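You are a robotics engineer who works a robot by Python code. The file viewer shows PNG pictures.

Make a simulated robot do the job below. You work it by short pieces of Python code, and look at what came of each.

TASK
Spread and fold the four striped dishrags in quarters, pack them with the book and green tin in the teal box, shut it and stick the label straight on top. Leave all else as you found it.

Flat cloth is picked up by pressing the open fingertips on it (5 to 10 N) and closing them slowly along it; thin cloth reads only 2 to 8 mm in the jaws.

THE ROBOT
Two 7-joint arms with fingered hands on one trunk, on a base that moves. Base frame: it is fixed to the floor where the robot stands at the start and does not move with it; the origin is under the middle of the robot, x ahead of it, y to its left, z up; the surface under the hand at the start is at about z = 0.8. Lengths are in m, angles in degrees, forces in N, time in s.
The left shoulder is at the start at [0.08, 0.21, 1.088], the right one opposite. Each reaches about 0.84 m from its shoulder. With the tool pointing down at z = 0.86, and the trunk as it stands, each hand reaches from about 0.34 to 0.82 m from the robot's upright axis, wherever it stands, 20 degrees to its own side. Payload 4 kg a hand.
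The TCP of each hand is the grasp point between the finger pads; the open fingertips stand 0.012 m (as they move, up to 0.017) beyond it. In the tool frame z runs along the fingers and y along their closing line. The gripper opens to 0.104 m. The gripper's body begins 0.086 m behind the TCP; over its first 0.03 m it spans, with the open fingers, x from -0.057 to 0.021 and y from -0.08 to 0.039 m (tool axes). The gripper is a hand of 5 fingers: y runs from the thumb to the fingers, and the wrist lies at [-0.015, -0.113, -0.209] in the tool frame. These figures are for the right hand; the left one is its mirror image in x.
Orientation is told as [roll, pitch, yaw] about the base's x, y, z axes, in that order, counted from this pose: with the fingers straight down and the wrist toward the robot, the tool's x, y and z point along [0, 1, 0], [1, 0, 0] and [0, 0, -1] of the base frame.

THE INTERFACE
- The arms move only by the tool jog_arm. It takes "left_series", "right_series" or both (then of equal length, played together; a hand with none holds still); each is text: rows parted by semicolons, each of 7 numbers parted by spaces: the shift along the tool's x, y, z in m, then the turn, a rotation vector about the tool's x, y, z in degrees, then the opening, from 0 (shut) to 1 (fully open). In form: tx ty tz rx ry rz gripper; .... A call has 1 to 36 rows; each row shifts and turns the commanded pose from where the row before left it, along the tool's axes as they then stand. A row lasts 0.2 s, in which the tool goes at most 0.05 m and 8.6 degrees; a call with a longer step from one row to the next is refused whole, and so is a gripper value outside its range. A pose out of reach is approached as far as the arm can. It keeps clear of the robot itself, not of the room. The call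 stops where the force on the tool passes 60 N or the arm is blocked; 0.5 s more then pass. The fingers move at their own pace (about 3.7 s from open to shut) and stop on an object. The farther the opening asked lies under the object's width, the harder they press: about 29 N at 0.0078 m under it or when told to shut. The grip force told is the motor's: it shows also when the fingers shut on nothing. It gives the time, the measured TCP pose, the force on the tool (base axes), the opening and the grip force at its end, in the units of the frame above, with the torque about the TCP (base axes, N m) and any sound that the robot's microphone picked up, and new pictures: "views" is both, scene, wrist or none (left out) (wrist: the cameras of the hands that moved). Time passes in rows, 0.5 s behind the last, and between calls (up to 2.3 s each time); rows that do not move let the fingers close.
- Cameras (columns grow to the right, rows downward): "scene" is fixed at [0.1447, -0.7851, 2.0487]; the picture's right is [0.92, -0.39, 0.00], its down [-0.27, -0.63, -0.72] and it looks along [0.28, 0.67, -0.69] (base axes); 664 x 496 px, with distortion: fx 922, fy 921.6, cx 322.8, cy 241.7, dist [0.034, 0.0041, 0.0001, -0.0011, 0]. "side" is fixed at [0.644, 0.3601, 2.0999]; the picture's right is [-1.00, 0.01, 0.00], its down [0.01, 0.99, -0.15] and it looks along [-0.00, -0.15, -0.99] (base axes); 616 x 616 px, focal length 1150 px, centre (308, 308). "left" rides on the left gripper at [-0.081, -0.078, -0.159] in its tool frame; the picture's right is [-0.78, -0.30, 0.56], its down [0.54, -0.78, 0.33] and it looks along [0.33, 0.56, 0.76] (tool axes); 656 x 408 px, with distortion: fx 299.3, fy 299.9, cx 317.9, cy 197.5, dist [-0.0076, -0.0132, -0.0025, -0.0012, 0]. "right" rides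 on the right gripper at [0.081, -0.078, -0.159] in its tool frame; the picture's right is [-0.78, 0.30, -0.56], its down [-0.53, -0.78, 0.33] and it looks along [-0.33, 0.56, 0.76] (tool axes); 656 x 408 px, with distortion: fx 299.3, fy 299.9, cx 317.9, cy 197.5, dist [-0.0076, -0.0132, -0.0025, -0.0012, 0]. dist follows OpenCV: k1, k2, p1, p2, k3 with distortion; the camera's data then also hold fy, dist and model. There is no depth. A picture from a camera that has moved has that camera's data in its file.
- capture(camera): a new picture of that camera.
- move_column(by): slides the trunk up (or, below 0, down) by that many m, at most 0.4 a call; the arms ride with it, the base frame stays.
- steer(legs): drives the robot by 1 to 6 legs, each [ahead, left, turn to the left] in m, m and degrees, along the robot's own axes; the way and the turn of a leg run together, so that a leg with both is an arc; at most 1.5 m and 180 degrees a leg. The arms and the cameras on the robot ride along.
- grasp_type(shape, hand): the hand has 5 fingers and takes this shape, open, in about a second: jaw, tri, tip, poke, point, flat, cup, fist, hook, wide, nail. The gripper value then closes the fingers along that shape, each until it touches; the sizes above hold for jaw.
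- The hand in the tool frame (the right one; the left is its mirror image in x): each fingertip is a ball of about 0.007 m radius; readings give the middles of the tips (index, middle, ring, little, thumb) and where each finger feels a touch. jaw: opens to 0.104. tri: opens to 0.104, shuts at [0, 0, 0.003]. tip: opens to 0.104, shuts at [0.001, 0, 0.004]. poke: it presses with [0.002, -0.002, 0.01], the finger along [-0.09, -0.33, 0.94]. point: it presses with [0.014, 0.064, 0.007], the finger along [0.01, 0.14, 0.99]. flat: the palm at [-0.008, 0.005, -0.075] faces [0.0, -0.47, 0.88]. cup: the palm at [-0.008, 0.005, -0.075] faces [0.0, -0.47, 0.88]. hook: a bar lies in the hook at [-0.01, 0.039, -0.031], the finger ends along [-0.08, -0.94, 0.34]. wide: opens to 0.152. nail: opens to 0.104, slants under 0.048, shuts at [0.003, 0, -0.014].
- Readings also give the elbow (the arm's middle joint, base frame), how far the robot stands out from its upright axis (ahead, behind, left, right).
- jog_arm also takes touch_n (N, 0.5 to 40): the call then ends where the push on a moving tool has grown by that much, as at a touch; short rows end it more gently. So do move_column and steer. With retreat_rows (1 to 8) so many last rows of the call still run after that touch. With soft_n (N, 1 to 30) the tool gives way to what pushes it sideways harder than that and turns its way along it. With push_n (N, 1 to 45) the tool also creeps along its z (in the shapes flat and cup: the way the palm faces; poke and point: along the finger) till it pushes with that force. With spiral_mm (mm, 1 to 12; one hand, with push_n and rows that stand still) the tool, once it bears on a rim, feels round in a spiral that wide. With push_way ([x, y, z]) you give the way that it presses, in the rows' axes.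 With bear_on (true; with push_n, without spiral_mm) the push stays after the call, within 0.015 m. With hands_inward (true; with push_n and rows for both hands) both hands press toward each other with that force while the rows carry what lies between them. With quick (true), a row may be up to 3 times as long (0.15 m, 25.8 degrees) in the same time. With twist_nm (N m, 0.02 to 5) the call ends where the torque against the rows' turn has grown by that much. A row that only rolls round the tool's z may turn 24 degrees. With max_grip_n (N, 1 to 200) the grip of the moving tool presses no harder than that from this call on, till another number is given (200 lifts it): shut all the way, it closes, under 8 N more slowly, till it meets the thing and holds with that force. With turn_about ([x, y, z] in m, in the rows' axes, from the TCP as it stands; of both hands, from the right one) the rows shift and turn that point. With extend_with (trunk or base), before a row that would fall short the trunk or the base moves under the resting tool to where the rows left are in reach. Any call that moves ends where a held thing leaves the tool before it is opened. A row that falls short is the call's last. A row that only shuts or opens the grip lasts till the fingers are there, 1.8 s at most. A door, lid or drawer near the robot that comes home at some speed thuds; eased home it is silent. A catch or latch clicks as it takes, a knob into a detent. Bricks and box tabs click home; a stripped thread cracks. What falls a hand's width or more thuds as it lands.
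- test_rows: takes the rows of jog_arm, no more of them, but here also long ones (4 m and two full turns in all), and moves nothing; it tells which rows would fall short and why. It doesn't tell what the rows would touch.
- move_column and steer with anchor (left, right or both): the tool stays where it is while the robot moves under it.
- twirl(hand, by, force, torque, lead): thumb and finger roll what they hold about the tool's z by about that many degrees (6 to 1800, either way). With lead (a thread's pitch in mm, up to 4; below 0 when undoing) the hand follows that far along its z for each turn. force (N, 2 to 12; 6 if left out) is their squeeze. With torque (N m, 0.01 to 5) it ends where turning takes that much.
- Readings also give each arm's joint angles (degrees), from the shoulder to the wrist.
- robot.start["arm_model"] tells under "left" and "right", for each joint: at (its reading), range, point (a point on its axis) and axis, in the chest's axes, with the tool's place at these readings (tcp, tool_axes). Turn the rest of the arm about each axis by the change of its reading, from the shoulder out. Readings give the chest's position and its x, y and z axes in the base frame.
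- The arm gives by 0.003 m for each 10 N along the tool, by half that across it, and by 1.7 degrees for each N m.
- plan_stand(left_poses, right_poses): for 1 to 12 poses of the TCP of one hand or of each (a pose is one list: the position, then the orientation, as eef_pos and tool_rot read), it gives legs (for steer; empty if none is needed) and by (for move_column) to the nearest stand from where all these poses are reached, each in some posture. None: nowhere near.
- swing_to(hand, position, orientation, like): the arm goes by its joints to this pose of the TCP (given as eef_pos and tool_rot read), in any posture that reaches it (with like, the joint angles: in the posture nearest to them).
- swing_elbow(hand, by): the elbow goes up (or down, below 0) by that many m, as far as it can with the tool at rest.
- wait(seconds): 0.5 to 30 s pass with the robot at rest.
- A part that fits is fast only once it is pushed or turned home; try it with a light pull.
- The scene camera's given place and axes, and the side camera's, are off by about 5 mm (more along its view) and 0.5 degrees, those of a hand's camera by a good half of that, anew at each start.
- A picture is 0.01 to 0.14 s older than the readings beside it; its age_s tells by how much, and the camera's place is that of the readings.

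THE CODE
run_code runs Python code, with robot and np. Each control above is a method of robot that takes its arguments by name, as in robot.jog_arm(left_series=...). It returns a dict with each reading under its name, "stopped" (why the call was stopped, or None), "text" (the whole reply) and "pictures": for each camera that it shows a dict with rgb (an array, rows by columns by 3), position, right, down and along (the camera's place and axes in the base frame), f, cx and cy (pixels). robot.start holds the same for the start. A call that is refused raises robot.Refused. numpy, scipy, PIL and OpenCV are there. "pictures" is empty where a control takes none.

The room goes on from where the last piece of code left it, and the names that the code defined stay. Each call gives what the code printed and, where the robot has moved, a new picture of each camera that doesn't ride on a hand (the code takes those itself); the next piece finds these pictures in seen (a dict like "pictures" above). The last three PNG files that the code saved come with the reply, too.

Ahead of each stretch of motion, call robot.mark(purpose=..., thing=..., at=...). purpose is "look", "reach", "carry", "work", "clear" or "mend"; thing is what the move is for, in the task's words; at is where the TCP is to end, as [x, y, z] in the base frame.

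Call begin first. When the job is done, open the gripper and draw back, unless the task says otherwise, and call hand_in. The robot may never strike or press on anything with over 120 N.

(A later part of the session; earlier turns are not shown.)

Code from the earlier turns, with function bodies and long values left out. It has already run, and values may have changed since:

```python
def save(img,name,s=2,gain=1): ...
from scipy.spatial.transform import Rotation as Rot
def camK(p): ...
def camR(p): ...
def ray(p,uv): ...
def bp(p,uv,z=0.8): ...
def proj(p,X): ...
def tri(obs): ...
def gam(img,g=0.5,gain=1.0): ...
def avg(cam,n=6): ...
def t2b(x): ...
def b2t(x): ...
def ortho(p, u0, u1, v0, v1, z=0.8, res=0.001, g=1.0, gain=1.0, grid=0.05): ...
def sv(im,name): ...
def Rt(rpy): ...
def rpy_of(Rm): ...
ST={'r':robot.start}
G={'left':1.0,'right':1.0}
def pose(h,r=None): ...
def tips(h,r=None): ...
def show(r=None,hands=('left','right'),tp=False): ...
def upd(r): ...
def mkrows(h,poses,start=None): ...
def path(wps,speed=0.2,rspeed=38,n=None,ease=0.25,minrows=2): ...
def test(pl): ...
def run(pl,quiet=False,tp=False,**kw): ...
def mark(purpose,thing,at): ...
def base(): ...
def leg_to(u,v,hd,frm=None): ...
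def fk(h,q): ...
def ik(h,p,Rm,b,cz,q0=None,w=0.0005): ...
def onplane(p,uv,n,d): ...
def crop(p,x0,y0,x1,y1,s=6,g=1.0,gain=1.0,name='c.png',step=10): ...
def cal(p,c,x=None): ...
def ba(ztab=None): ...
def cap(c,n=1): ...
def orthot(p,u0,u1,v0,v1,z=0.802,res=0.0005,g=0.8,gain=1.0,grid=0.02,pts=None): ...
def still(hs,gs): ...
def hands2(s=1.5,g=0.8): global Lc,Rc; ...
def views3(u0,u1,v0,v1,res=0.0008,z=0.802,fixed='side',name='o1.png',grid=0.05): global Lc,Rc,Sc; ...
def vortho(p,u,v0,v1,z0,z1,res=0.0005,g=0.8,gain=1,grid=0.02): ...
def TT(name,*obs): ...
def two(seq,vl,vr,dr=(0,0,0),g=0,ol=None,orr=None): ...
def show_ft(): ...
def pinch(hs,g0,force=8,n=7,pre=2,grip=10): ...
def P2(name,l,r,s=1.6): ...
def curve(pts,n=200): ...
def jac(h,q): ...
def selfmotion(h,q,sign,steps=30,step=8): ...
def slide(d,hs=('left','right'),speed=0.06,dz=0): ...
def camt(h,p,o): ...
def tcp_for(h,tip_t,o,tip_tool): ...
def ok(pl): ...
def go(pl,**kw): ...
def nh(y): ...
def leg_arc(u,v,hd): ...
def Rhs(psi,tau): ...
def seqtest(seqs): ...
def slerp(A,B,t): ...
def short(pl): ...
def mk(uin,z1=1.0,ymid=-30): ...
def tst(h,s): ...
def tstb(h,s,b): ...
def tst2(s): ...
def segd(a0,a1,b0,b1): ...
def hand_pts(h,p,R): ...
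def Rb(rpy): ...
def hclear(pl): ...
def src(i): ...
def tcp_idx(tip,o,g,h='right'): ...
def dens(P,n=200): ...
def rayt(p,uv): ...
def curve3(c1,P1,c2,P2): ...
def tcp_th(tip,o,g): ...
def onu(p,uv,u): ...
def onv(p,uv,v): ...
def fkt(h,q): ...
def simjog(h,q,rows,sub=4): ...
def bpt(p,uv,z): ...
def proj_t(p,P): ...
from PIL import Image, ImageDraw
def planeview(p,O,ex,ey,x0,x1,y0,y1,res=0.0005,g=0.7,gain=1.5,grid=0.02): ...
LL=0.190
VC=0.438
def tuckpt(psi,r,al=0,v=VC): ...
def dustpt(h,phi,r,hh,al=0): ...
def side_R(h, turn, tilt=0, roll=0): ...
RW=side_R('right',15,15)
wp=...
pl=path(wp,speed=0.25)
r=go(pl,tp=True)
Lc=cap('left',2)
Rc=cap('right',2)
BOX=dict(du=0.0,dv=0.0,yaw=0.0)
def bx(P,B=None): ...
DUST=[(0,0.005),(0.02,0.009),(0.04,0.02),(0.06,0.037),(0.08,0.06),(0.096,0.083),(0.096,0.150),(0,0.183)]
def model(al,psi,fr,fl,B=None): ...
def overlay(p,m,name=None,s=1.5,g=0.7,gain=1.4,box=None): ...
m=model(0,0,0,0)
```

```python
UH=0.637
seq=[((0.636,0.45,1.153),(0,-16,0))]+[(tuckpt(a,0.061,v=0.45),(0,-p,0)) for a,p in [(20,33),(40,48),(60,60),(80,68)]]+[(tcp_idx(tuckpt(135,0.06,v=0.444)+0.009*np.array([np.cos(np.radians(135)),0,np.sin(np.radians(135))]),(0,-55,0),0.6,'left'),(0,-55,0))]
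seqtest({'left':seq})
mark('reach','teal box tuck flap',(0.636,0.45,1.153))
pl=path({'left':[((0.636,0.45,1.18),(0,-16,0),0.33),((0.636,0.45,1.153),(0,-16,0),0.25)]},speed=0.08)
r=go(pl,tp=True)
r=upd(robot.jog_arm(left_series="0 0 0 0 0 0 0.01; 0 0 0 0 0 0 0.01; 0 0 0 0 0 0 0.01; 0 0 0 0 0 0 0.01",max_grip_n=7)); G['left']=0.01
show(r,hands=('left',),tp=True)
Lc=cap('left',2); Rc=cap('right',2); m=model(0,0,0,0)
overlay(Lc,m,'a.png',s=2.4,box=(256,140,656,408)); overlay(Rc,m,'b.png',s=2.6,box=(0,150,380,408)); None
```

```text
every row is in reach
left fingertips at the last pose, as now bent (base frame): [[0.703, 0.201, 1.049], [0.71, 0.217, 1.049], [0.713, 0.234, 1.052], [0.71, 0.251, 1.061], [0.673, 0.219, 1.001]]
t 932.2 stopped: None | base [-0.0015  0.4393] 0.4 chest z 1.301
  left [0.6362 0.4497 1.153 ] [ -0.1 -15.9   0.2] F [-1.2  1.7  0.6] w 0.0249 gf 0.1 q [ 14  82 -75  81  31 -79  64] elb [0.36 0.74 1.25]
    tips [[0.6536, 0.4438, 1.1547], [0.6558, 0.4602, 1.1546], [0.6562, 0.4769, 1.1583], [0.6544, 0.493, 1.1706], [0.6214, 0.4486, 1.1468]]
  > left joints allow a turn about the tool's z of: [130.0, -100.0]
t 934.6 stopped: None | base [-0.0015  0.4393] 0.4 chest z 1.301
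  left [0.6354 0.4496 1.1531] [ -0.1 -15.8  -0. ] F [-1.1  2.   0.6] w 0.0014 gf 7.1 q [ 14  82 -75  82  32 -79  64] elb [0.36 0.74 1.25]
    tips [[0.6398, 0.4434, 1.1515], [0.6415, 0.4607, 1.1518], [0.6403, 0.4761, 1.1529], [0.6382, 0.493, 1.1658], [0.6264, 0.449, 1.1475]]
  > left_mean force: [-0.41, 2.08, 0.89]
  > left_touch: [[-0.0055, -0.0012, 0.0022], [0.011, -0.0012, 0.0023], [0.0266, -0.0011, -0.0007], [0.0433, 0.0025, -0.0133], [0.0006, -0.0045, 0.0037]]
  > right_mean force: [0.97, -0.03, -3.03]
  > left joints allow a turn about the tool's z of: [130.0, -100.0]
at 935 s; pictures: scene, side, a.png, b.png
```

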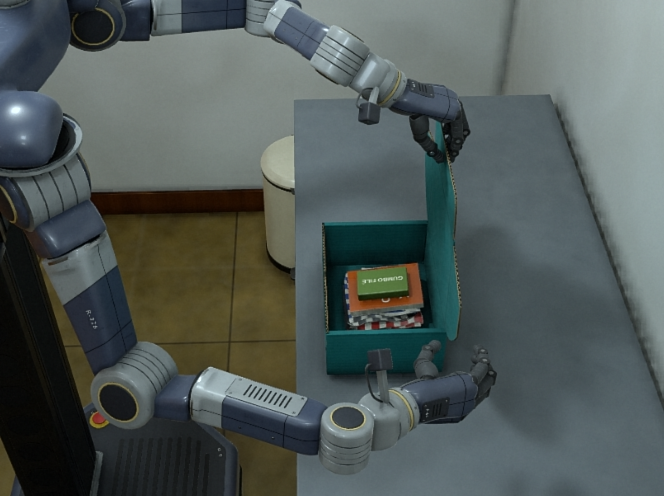

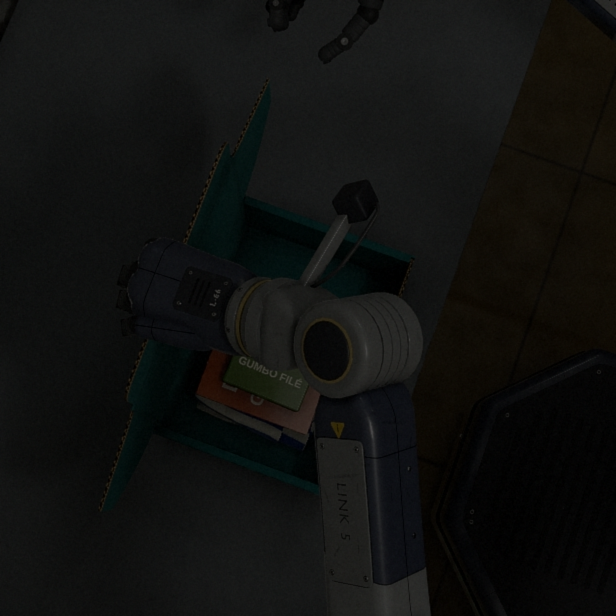

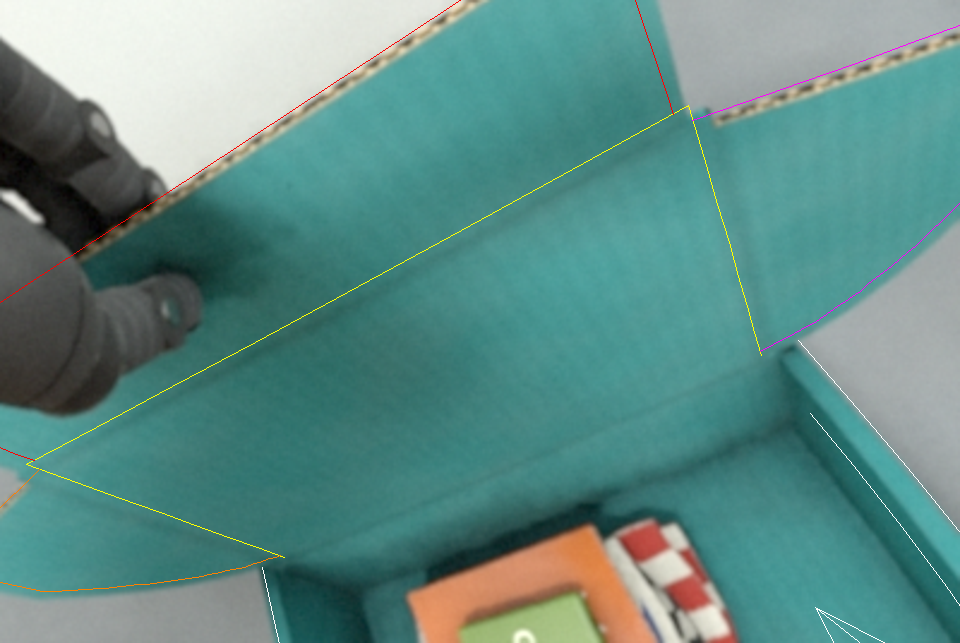

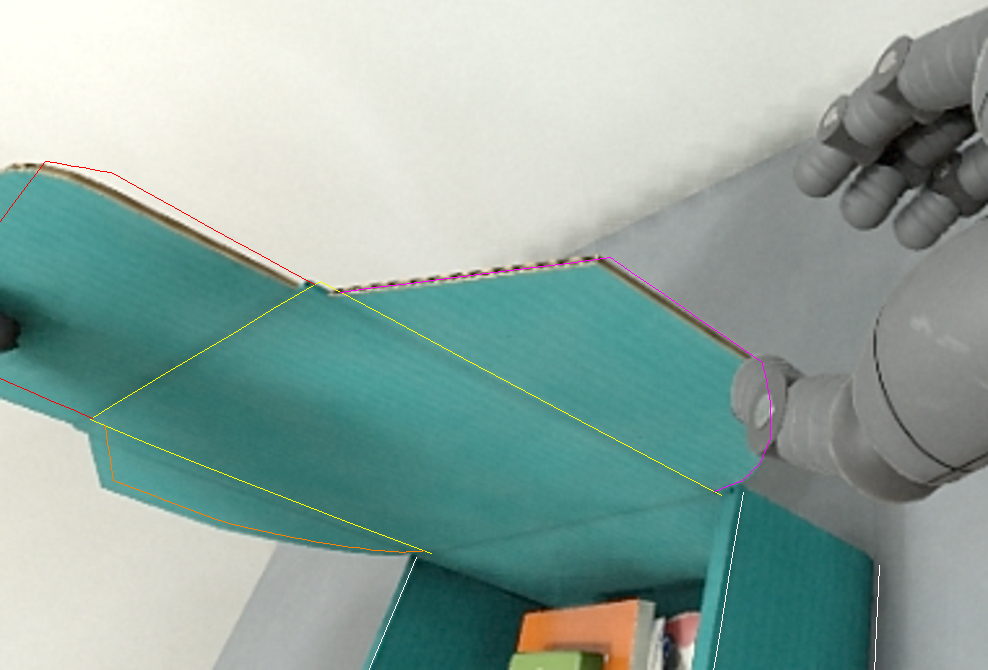

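```python
cP=np.array([0,-0.003,0.0028])
def tk(psi,pitch,r=0.057,al=0,g=None): 
    Rm=Rt((0,-pitch,0)); return (tuckpt(psi,r,al,0.4496)-Rm@cP,Rm,g)
mark('work','teal box tuck flap',tk(80,70)[0])
pl=path({'left':[tk(10,32),tk(22,46),tk(35,55)]},speed=0.04,rspeed=25)
r=go(pl,tp=True,touch_n=14)
Lc=cap('left',2); Rc=cap('right',2); m=model(0,35,0,0)
overlay(Lc,m,'a.png',s=1.5); overlay(Rc,m,'b.png',s=2.6,box=(0,150,380,408)); None
```

```text
t 937.2 stopped: None | base [-0.0015  0.4393] 0.4 chest z 1.301
  left [0.6022 0.4488 1.1476] [  0.6 -55.1  -0.6] F [-4.8  3.4  8.3] w 0.0022 gf 7.1 q [ 20  68 -99  98 -26 -81  95] elb [0.33 0.76 1.19]
    tips [[0.6078, 0.4425, 1.1513], [0.6078, 0.4599, 1.1505], [0.6059, 0.478, 1.1513], [0.5997, 0.4918, 1.1631], [0.5987, 0.4483, 1.1376]]
  > left_touch: [[-0.0076, 0.0109, -0.0173], [0.0115, -0.0008, 0.0008], [0.0264, 0.0009, -0.0018], [0.0439, 0.0092, -0.0176], [-0.0002, -0.0065, 0.0052]]
  > left joints allow a turn about the tool's z of: [70.0, -170.0]
  off goal left [-0.0015 -0.0008  0.0043]
at 937 s; pictures: scene, side, a.png, b.png
```

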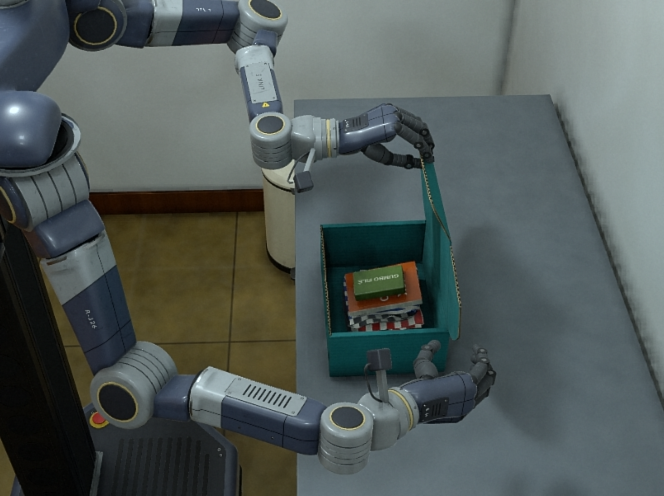

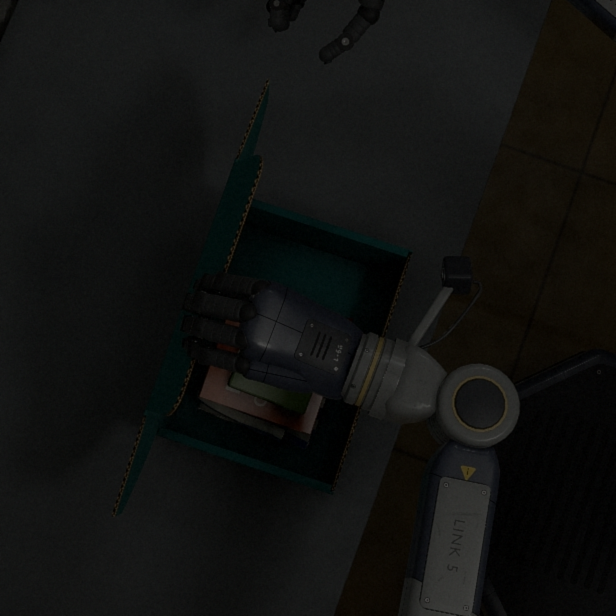

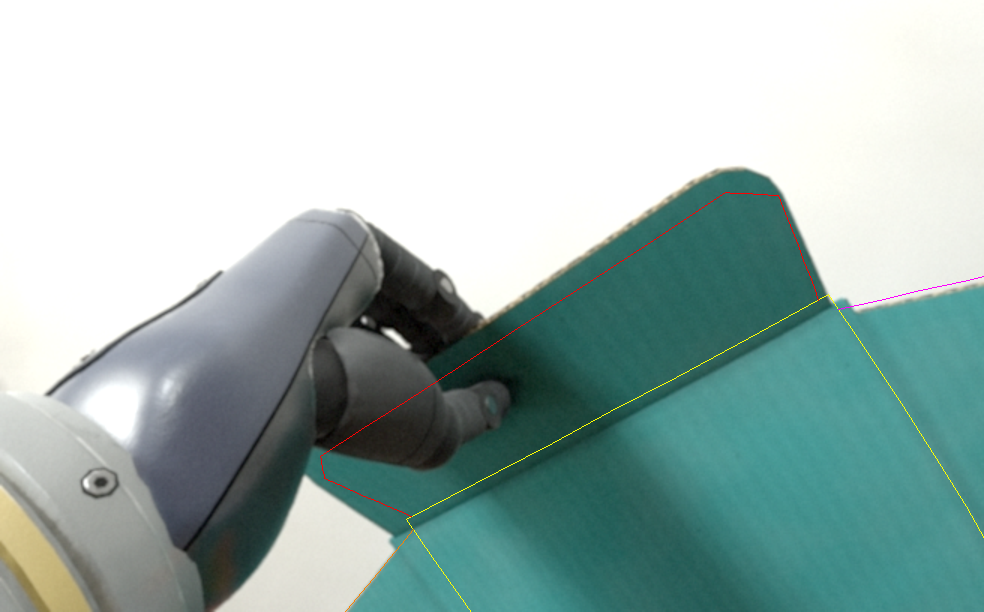

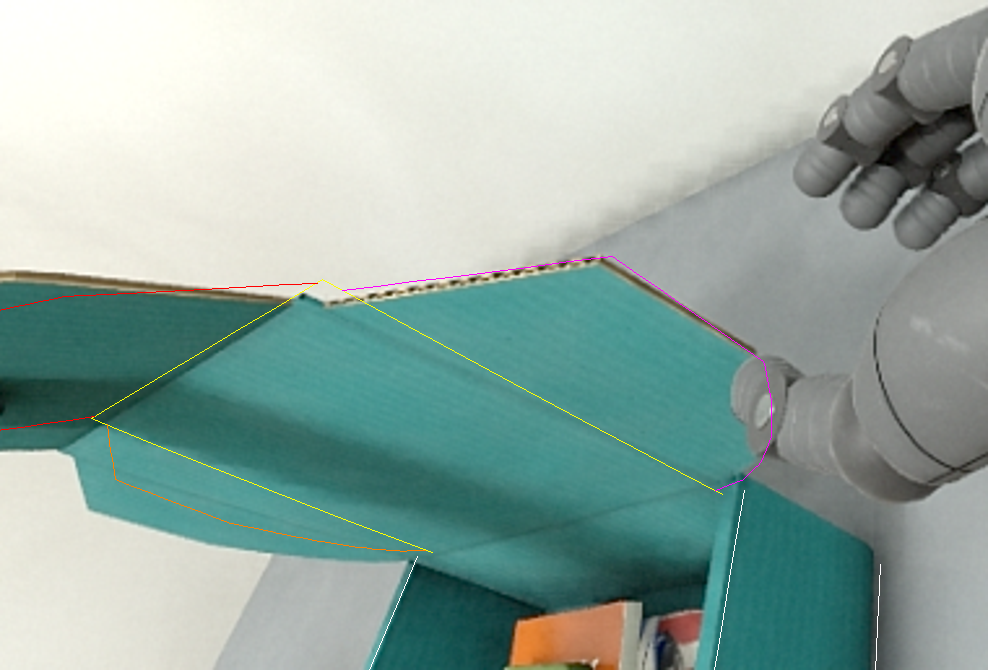

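```python
print([l for l in ST['r']['text'].split('\n') if 'left' in l and ('torque' in l or 'force' in l)])
Dc2=cap('side',3); Sc2=cap('scene',3)
from scipy.optimize import least_squares, minimize
from scipy import ndimage as ndi
def tealmask(p):
    a=np.asarray(p['rgb'],float); a=ndi.gaussian_filter(a,(0.6,0.6,0))
    s=(a[...,1]+a[...,2])/2
    return np.clip(((s-a[...,0])/(s+4)-0.18)/0.2,0,1)
def bx(P,B=None):
    B=B or BOX; P=np.array(P,float).reshape(-1,3); c=np.array([0.54,VC,0.80])
    Q=(P-c)@Rot.from_euler('xyz',[B.get('rx',0),B.get('ry',0),B['yaw']],degrees=True).as_matrix().T+c+np.array([B['du'],B['dv'],B.get('dz',0)]); return Q
B1=dict(du=-0.002,dv=-0.001,yaw=2.0)
m=model(0.5,25,0,0,B1)
overlay(Dc2,m,'a.png',s=2.2,g=0.55,gain=2.5,box=(80,60,450,530)); overlay(Sc2,m,'b.png',s=3,box=(290,100,500,390)); overlay(Rc,m,'c.png',s=2.6,box=(0,150,380,408)); None
```

```text
['left_contact_force: [-3.2, 4.9, 8.3]', 'left_ft_torque: [0.5, 0.57, -0.57]', 'left_grip_force: 7.1']
at 937 s; pictures: a.png, b.png, c.png
```

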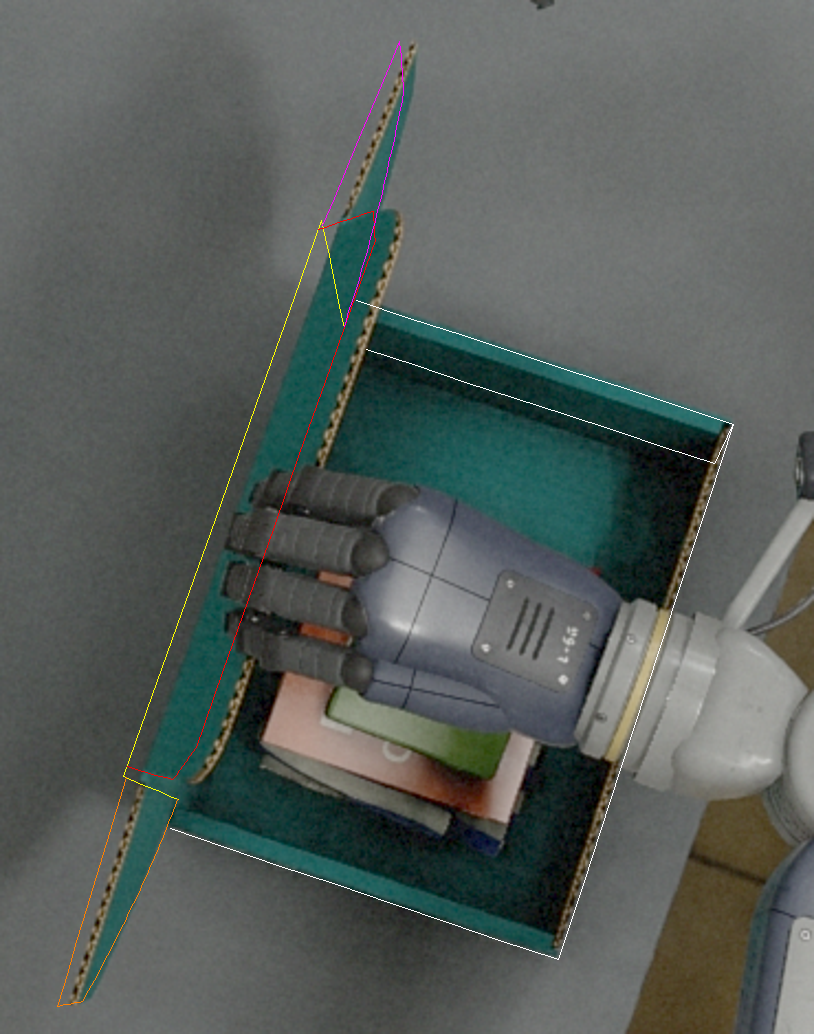

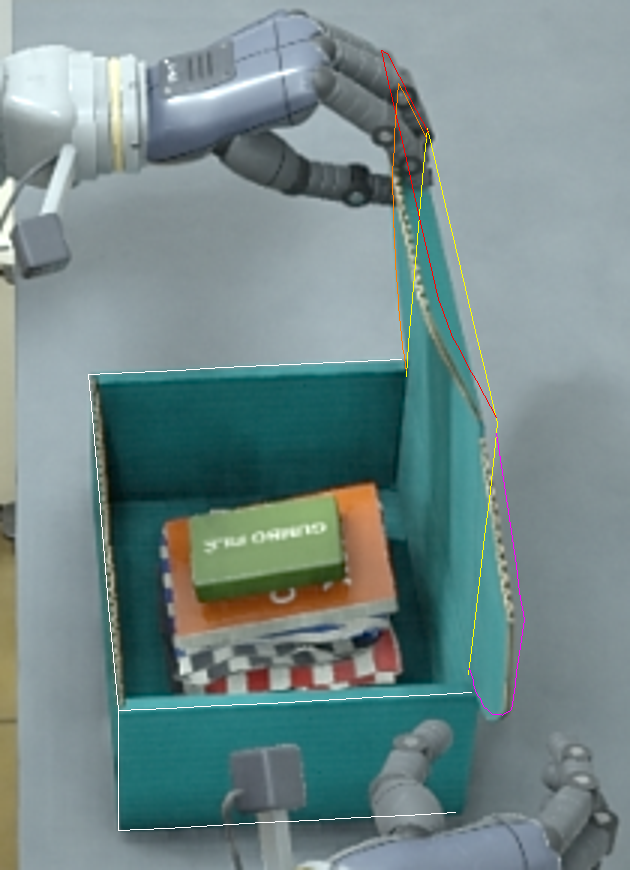

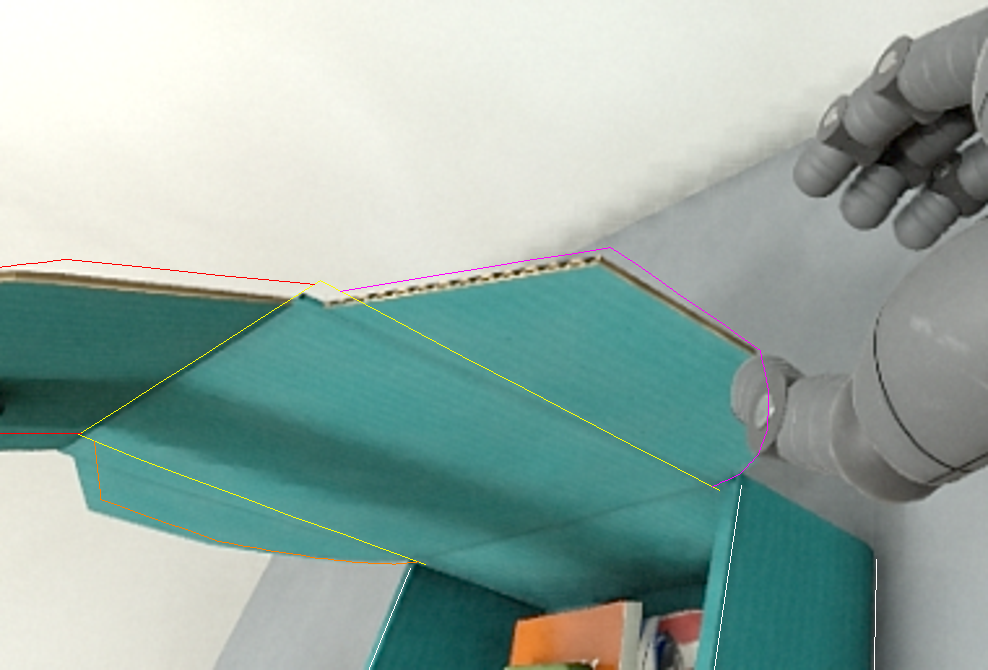

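```python
BOX.update(du=-0.002,dv=-0.001,yaw=2.0)
def tk(psi,pitch,r=0.058,al=0,g=None): 
    Rm=Rt((0,-pitch,1)); return (bx(tuckpt(psi,r,al,0.4496))[0]-Rm@cP,Rm,g)
pl=path({'left':[tk(48,57),tk(65,62),tk(85,70)]},speed=0.03,rspeed=25)
r=go(pl,tp=True,touch_n=14)
print([l for l in r['text'].split('\n') if 'left' in l and ('torque' in l or 'sound' in l)])
Lc=cap('left',2); Rc=cap('right',2); Dc2=cap('side',2); Sc2=cap('scene',2); m=model(0,85,0,0)
overlay(Dc2,m,'a.png',s=1.8,g=0.55,gain=2.5,box=(80,60,450,530)); overlay(Sc2,m,'b.png',s=3,box=(290,100,500,390)); overlay(Rc,m,'c.png',s=2.6,box=(0,150,380,408)); None
```

```text
t 940.2 stopped: None | base [-0.0015  0.4393] 0.4 chest z 1.3009
  left [0.5747 0.4483 1.0998] [ -0.6 -70.4   1.6] F [-4.6  1.3  6.5] w 0.0025 gf 6.6 q [  18   59 -113   90  -51  -91  111] elb [0.32 0.75 1.15]
    tips [[0.5793, 0.4421, 1.1049], [0.5792, 0.4593, 1.1045], [0.5763, 0.4763, 1.1038], [0.565, 0.4918, 1.11], [0.573, 0.4485, 1.0909]]
  > left_touch: [[-0.0064, 0.0017, 0.0049], [0.011, 0.0015, 0.0052], [0.0286, 0.0006, 0.0016], -, [0.0005, -0.0032, 0.0011]]
  > left joints allow a turn about the tool's z of: [90.0, -320.0]
  off goal left [-0.0005 -0.0016 -0.0015]
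['left_ft_torque: [0.58, 0.51, -0.27]']
at 940 s; pictures: scene, side, a.png, b.png, c.png
```

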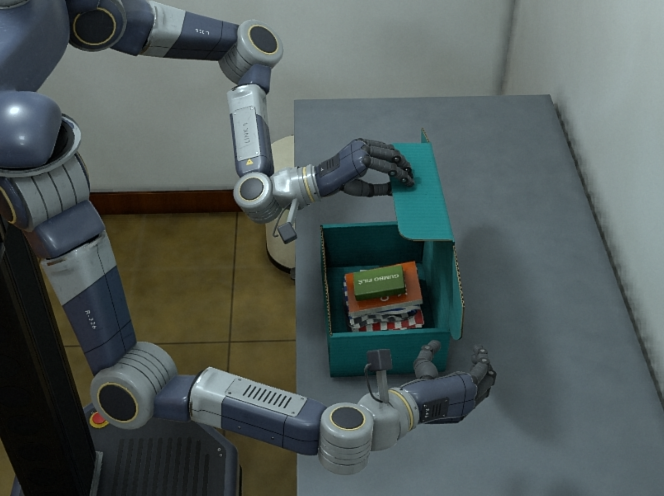

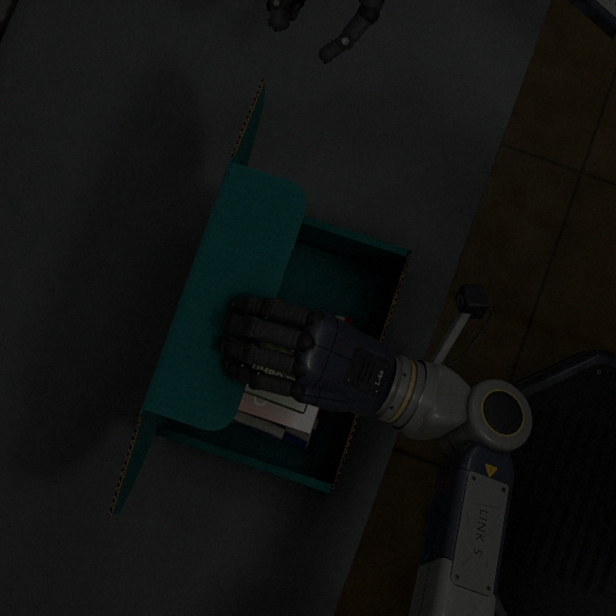

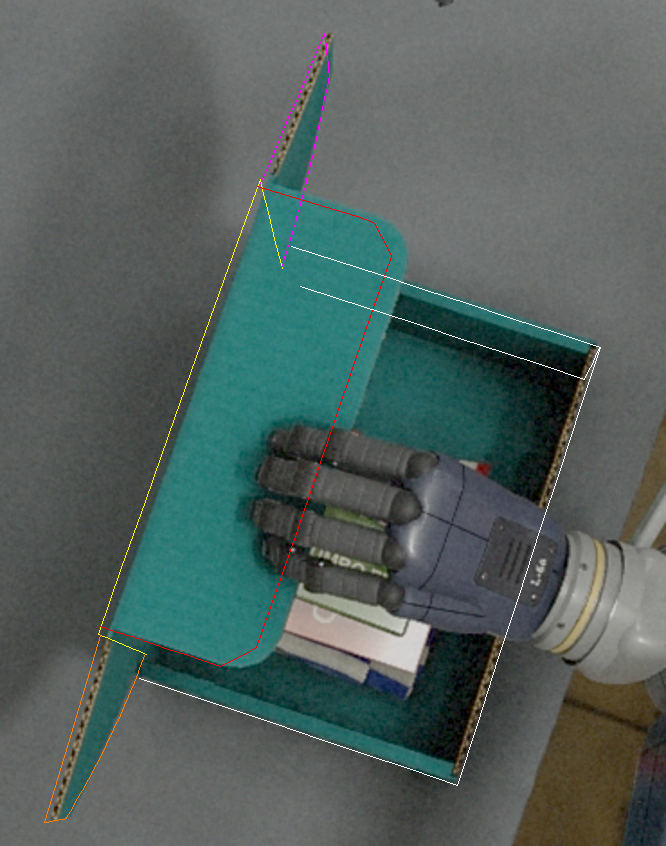

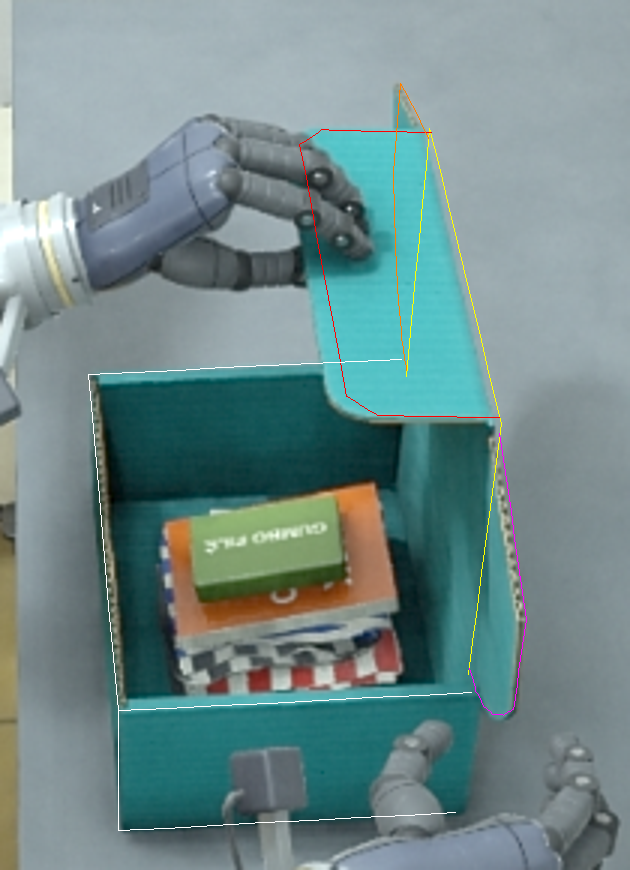

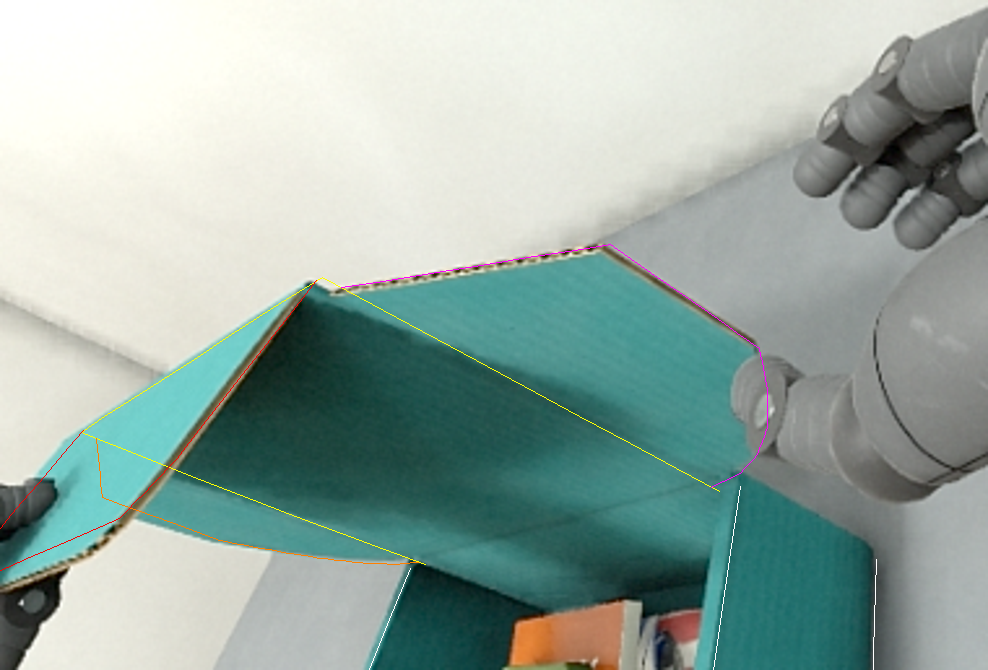

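```python
def tkf(psi,pitch,g,r=0.055,al=0,off=0.0085,v=0.4425):
    n=np.array([np.cos(np.radians(psi+al)),0,np.sin(np.radians(psi+al))])
    tip=bx(tuckpt(psi,r,al,v)+off*n)[0]; o=(0,-pitch,2)
    return (tcp_idx(tip,o,g,'left'),o,g)
print(tkf(85,70,0.01),pose('left')[0])
pl=path({'left':[tkf(92,66,0.16,off=0.0075),tkf(103,61,0.30,off=0.0075),tkf(117,55,0.42,off=0.0075),tkf(131,50,0.45,off=0.0075)]},n=14)
r=go(pl,tp=True)
print([l for l in r['text'].split('\n') if 'left' in l and ('torque' in l or 'sound' in l)])
Lc=cap('left',2); Rc=cap('right',2); Dc2=cap('side',2); Sc2=cap('scene',2); m=model(0,130,0,0)
overlay(Sc2,m,'b.png',s=3,box=(290,100,500,390)); overlay(Rc,m,'c.png',s=2.6,box=(0,150,380,408)); None
```

```text
(array([0.5742, 0.4488, 1.1001]), (0, -70, 2), 0.01) [0.5747 0.4483 1.0998]
t 943.5 stopped: None | base [-0.0015  0.4393] 0.4 chest z 1.3022
  left [0.5663 0.4491 1.0409] [ -0.6 -50.    2.7] F [-4.3  1.   5. ] w 0.0448 gf 0.1 q [  19   57 -108   94  -33  -85  103] elb [0.31 0.75 1.14]
    tips [[0.5885, 0.4446, 1.0615], [0.5861, 0.461, 1.0607], [0.5847, 0.4778, 1.0644], [0.5769, 0.4915, 1.0731], [0.549, 0.4489, 1.0155]]
  > left_touch: [-, [0.01, 0.0258, 0.0112], -, -, -]
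  > left joints allow a turn about the tool's z of: [100.0, -170.0]
['left_ft_torque: [0.12, 0.26, -0.1]']
at 943 s; pictures: scene, side, b.png, c.png
```

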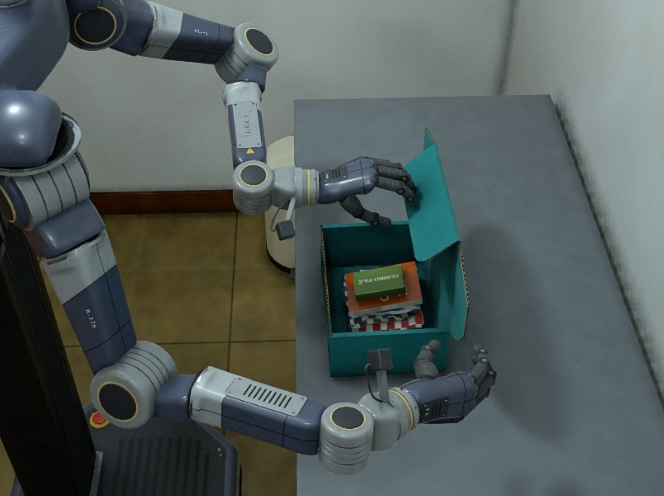

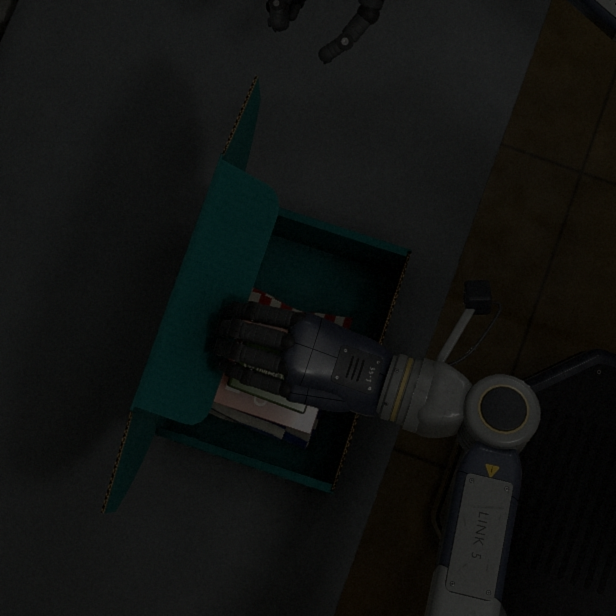

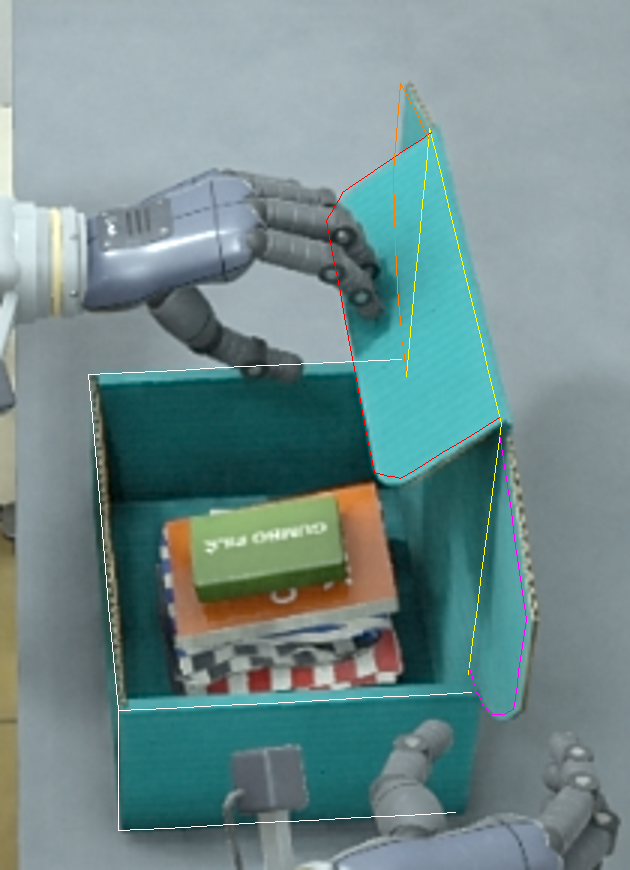

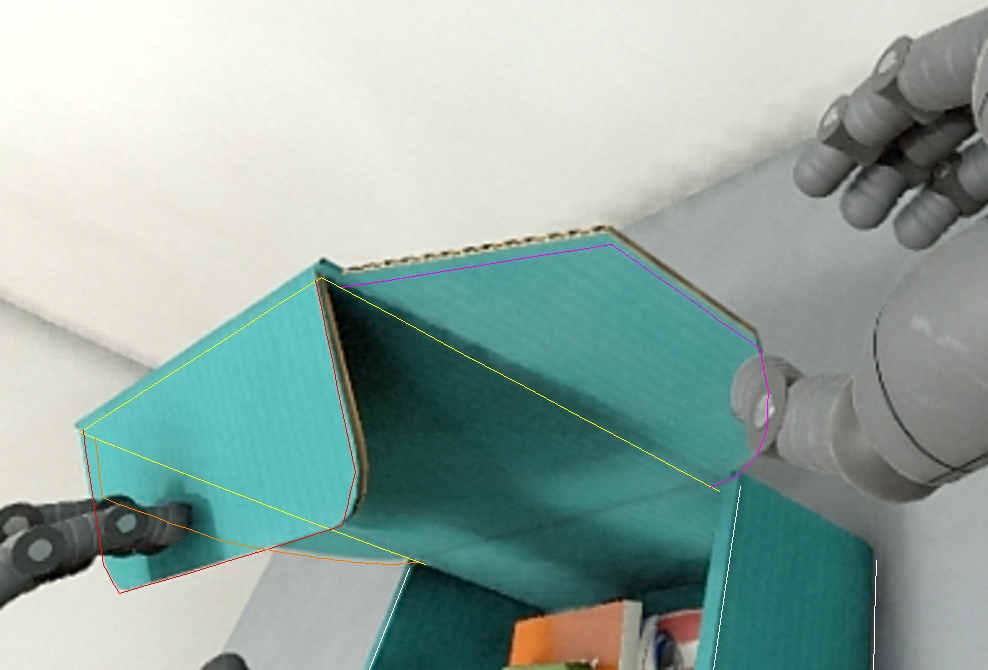

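```python
mark('clear','teal box tuck flap',tkf(92,52,0.45,r=0.066)[0])
pl=path({'left':[tkf(112,50,0.45,r=0.058),tkf(92,50,0.45,r=0.066)]},speed=0.05)
r=go(pl,tp=True)
Lc=cap('left',2); Rc=cap('right',2); Dc2=cap('side',2); Sc2=cap('scene',2); m=model(0,110,0,0)
overlay(Sc2,m,'b.png',s=3,box=(290,100,500,390)); overlay(Rc,m,'c.png',s=2.6,box=(0,150,380,408)); None
```

```text
t 945.0 stopped: None | base [-0.0015  0.4393] 0.4 chest z 1.3019
  left [0.5472 0.4482 1.0763] [  0.5 -49.4   1.8] F [-2.9  2.6  1.6] w 0.0454 gf 0.0 q [  20   60 -106  101  -30  -90   97] elb [0.32 0.75 1.15]
    tips [[0.5696, 0.4434, 1.0966], [0.5692, 0.4611, 1.0974], [0.5659, 0.4766, 1.1], [0.5582, 0.4902, 1.1089], [0.5296, 0.4484, 1.0511]]
  > left_touch: [[-0.0059, 0.0257, 0.0091], [0.0139, 0.028, 0.0109], -, -, -]
  > left joints allow a turn about the tool's z of: [80.0, -170.0]
  off goal left [ 0.0014  0.0004 -0.0017]
at 945 s; pictures: scene, side, b.png, c.png
```

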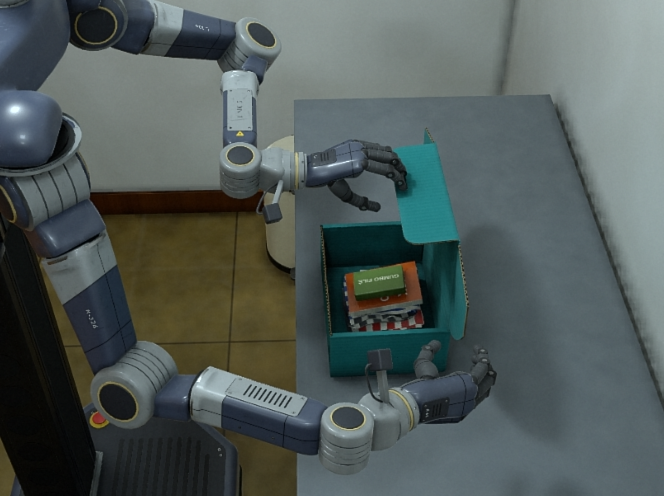

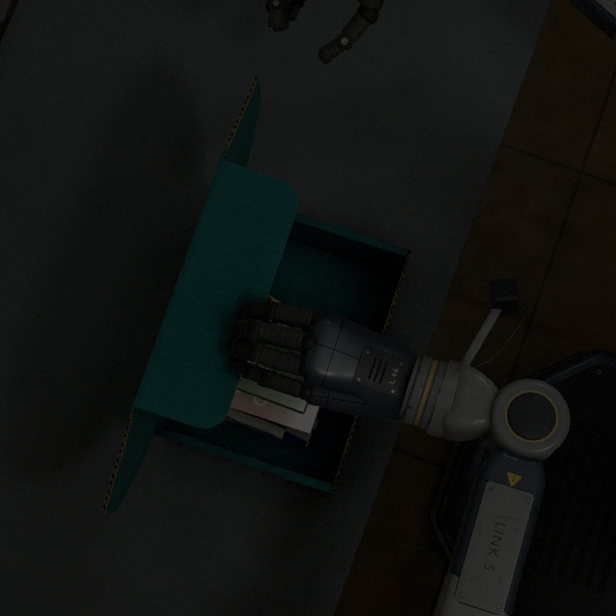

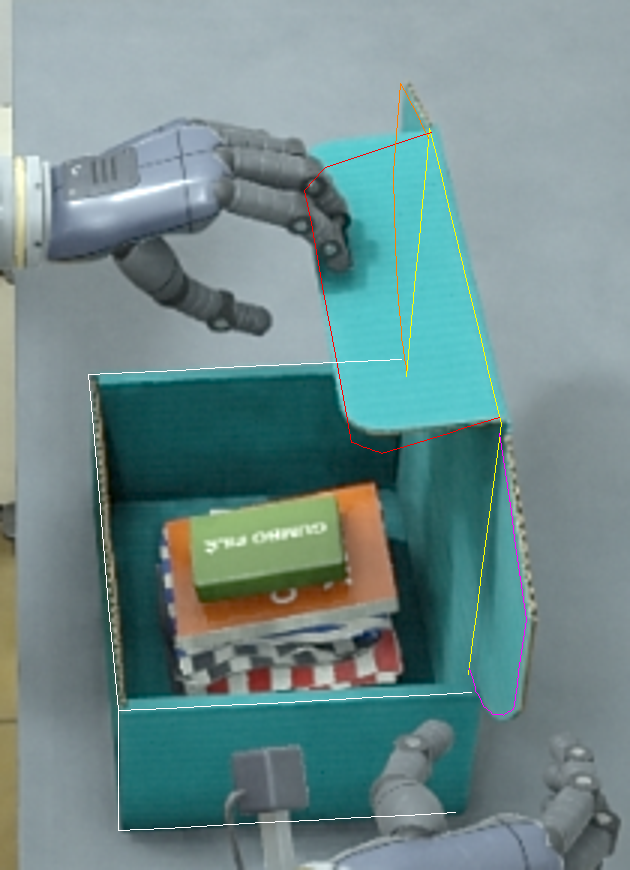

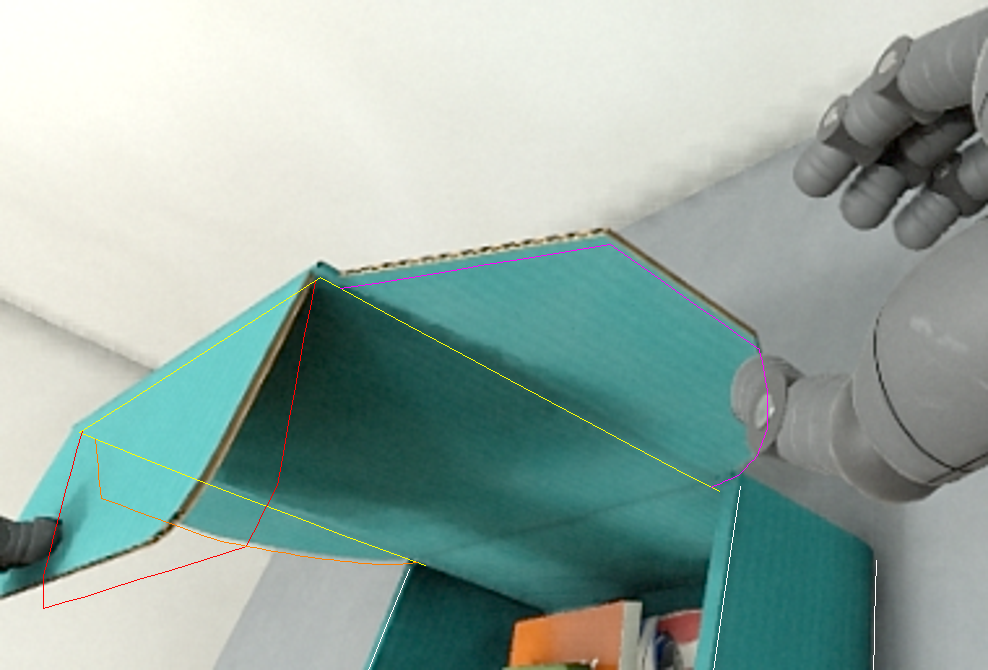

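```python
Rz2=Rot.from_euler('z',2,degrees=True).as_matrix()
LW=Rz2@side_R('left',15,15)
a=tkf(72,50,0.45,r=0.082)
mark('reach','teal box side flaps',(0.618,0.715,1.03))
pl=path({'left':[a,((0.50,0.50,1.11),slerp(Rt(a[1]),LW,0.15),0.45),((0.50,0.64,1.075),slerp(Rt(a[1]),LW,0.55),0.45),((0.56,0.715,1.04),slerp(Rt(a[1]),LW,0.88),0.42),((0.618,0.715,1.03),LW,0.42)]},speed=0.16)
print(ok(pl),len(pl['left']))
print(np.round(simjog('left',ST['r']['left_joint angles'],pl['left'])[::4]).astype(int))
r=go(pl,tp=True)
Lc=cap('left',2); Rc=cap('right',2); Dc2=cap('side',2); Sc2=cap('scene',2); m=model(-1,80,0,0)
overlay(Lc,m,'a.png',s=2.4,box=(256,140,656,408));overlay(Sc2,m,'b.png',s=3,box=(290,100,500,390)); overlay(Rc,m,'c.png',s=2.6,box=(0,150,380,408)); None
```

```text
True 18
[[  19   60 -104  102  -29  -90   96]
 [  39   60 -110  121  -27  -85  101]
 [  80   70 -118  121  -24  -36  126]
 [  87   67 -110   94  -18   12  142]
 [  68   64 -102   65  -10   32  150]]
t 949.2 stopped: None | base [-0.0015  0.4393] 0.4 chest z 1.302
  left [0.6183 0.7157 1.0299] [-74.9  -0.2  17. ] F [-2.6  1.8  0.9] w 0.0434 gf 0.1 q [  67   64 -101   62   -9   34  150] elb [0.16 0.9  1.17]
    tips [[0.648, 0.7182, 1.0351], [0.6463, 0.7236, 1.0182], [0.6443, 0.7316, 1.0026], [0.6426, 0.746, 0.9921], [0.5899, 0.7052, 1.0295]]
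  > left joints allow a turn about the tool's z of: [50.0, -30.0]
at 949 s; pictures: scene, side, a.png, b.png, c.png
```

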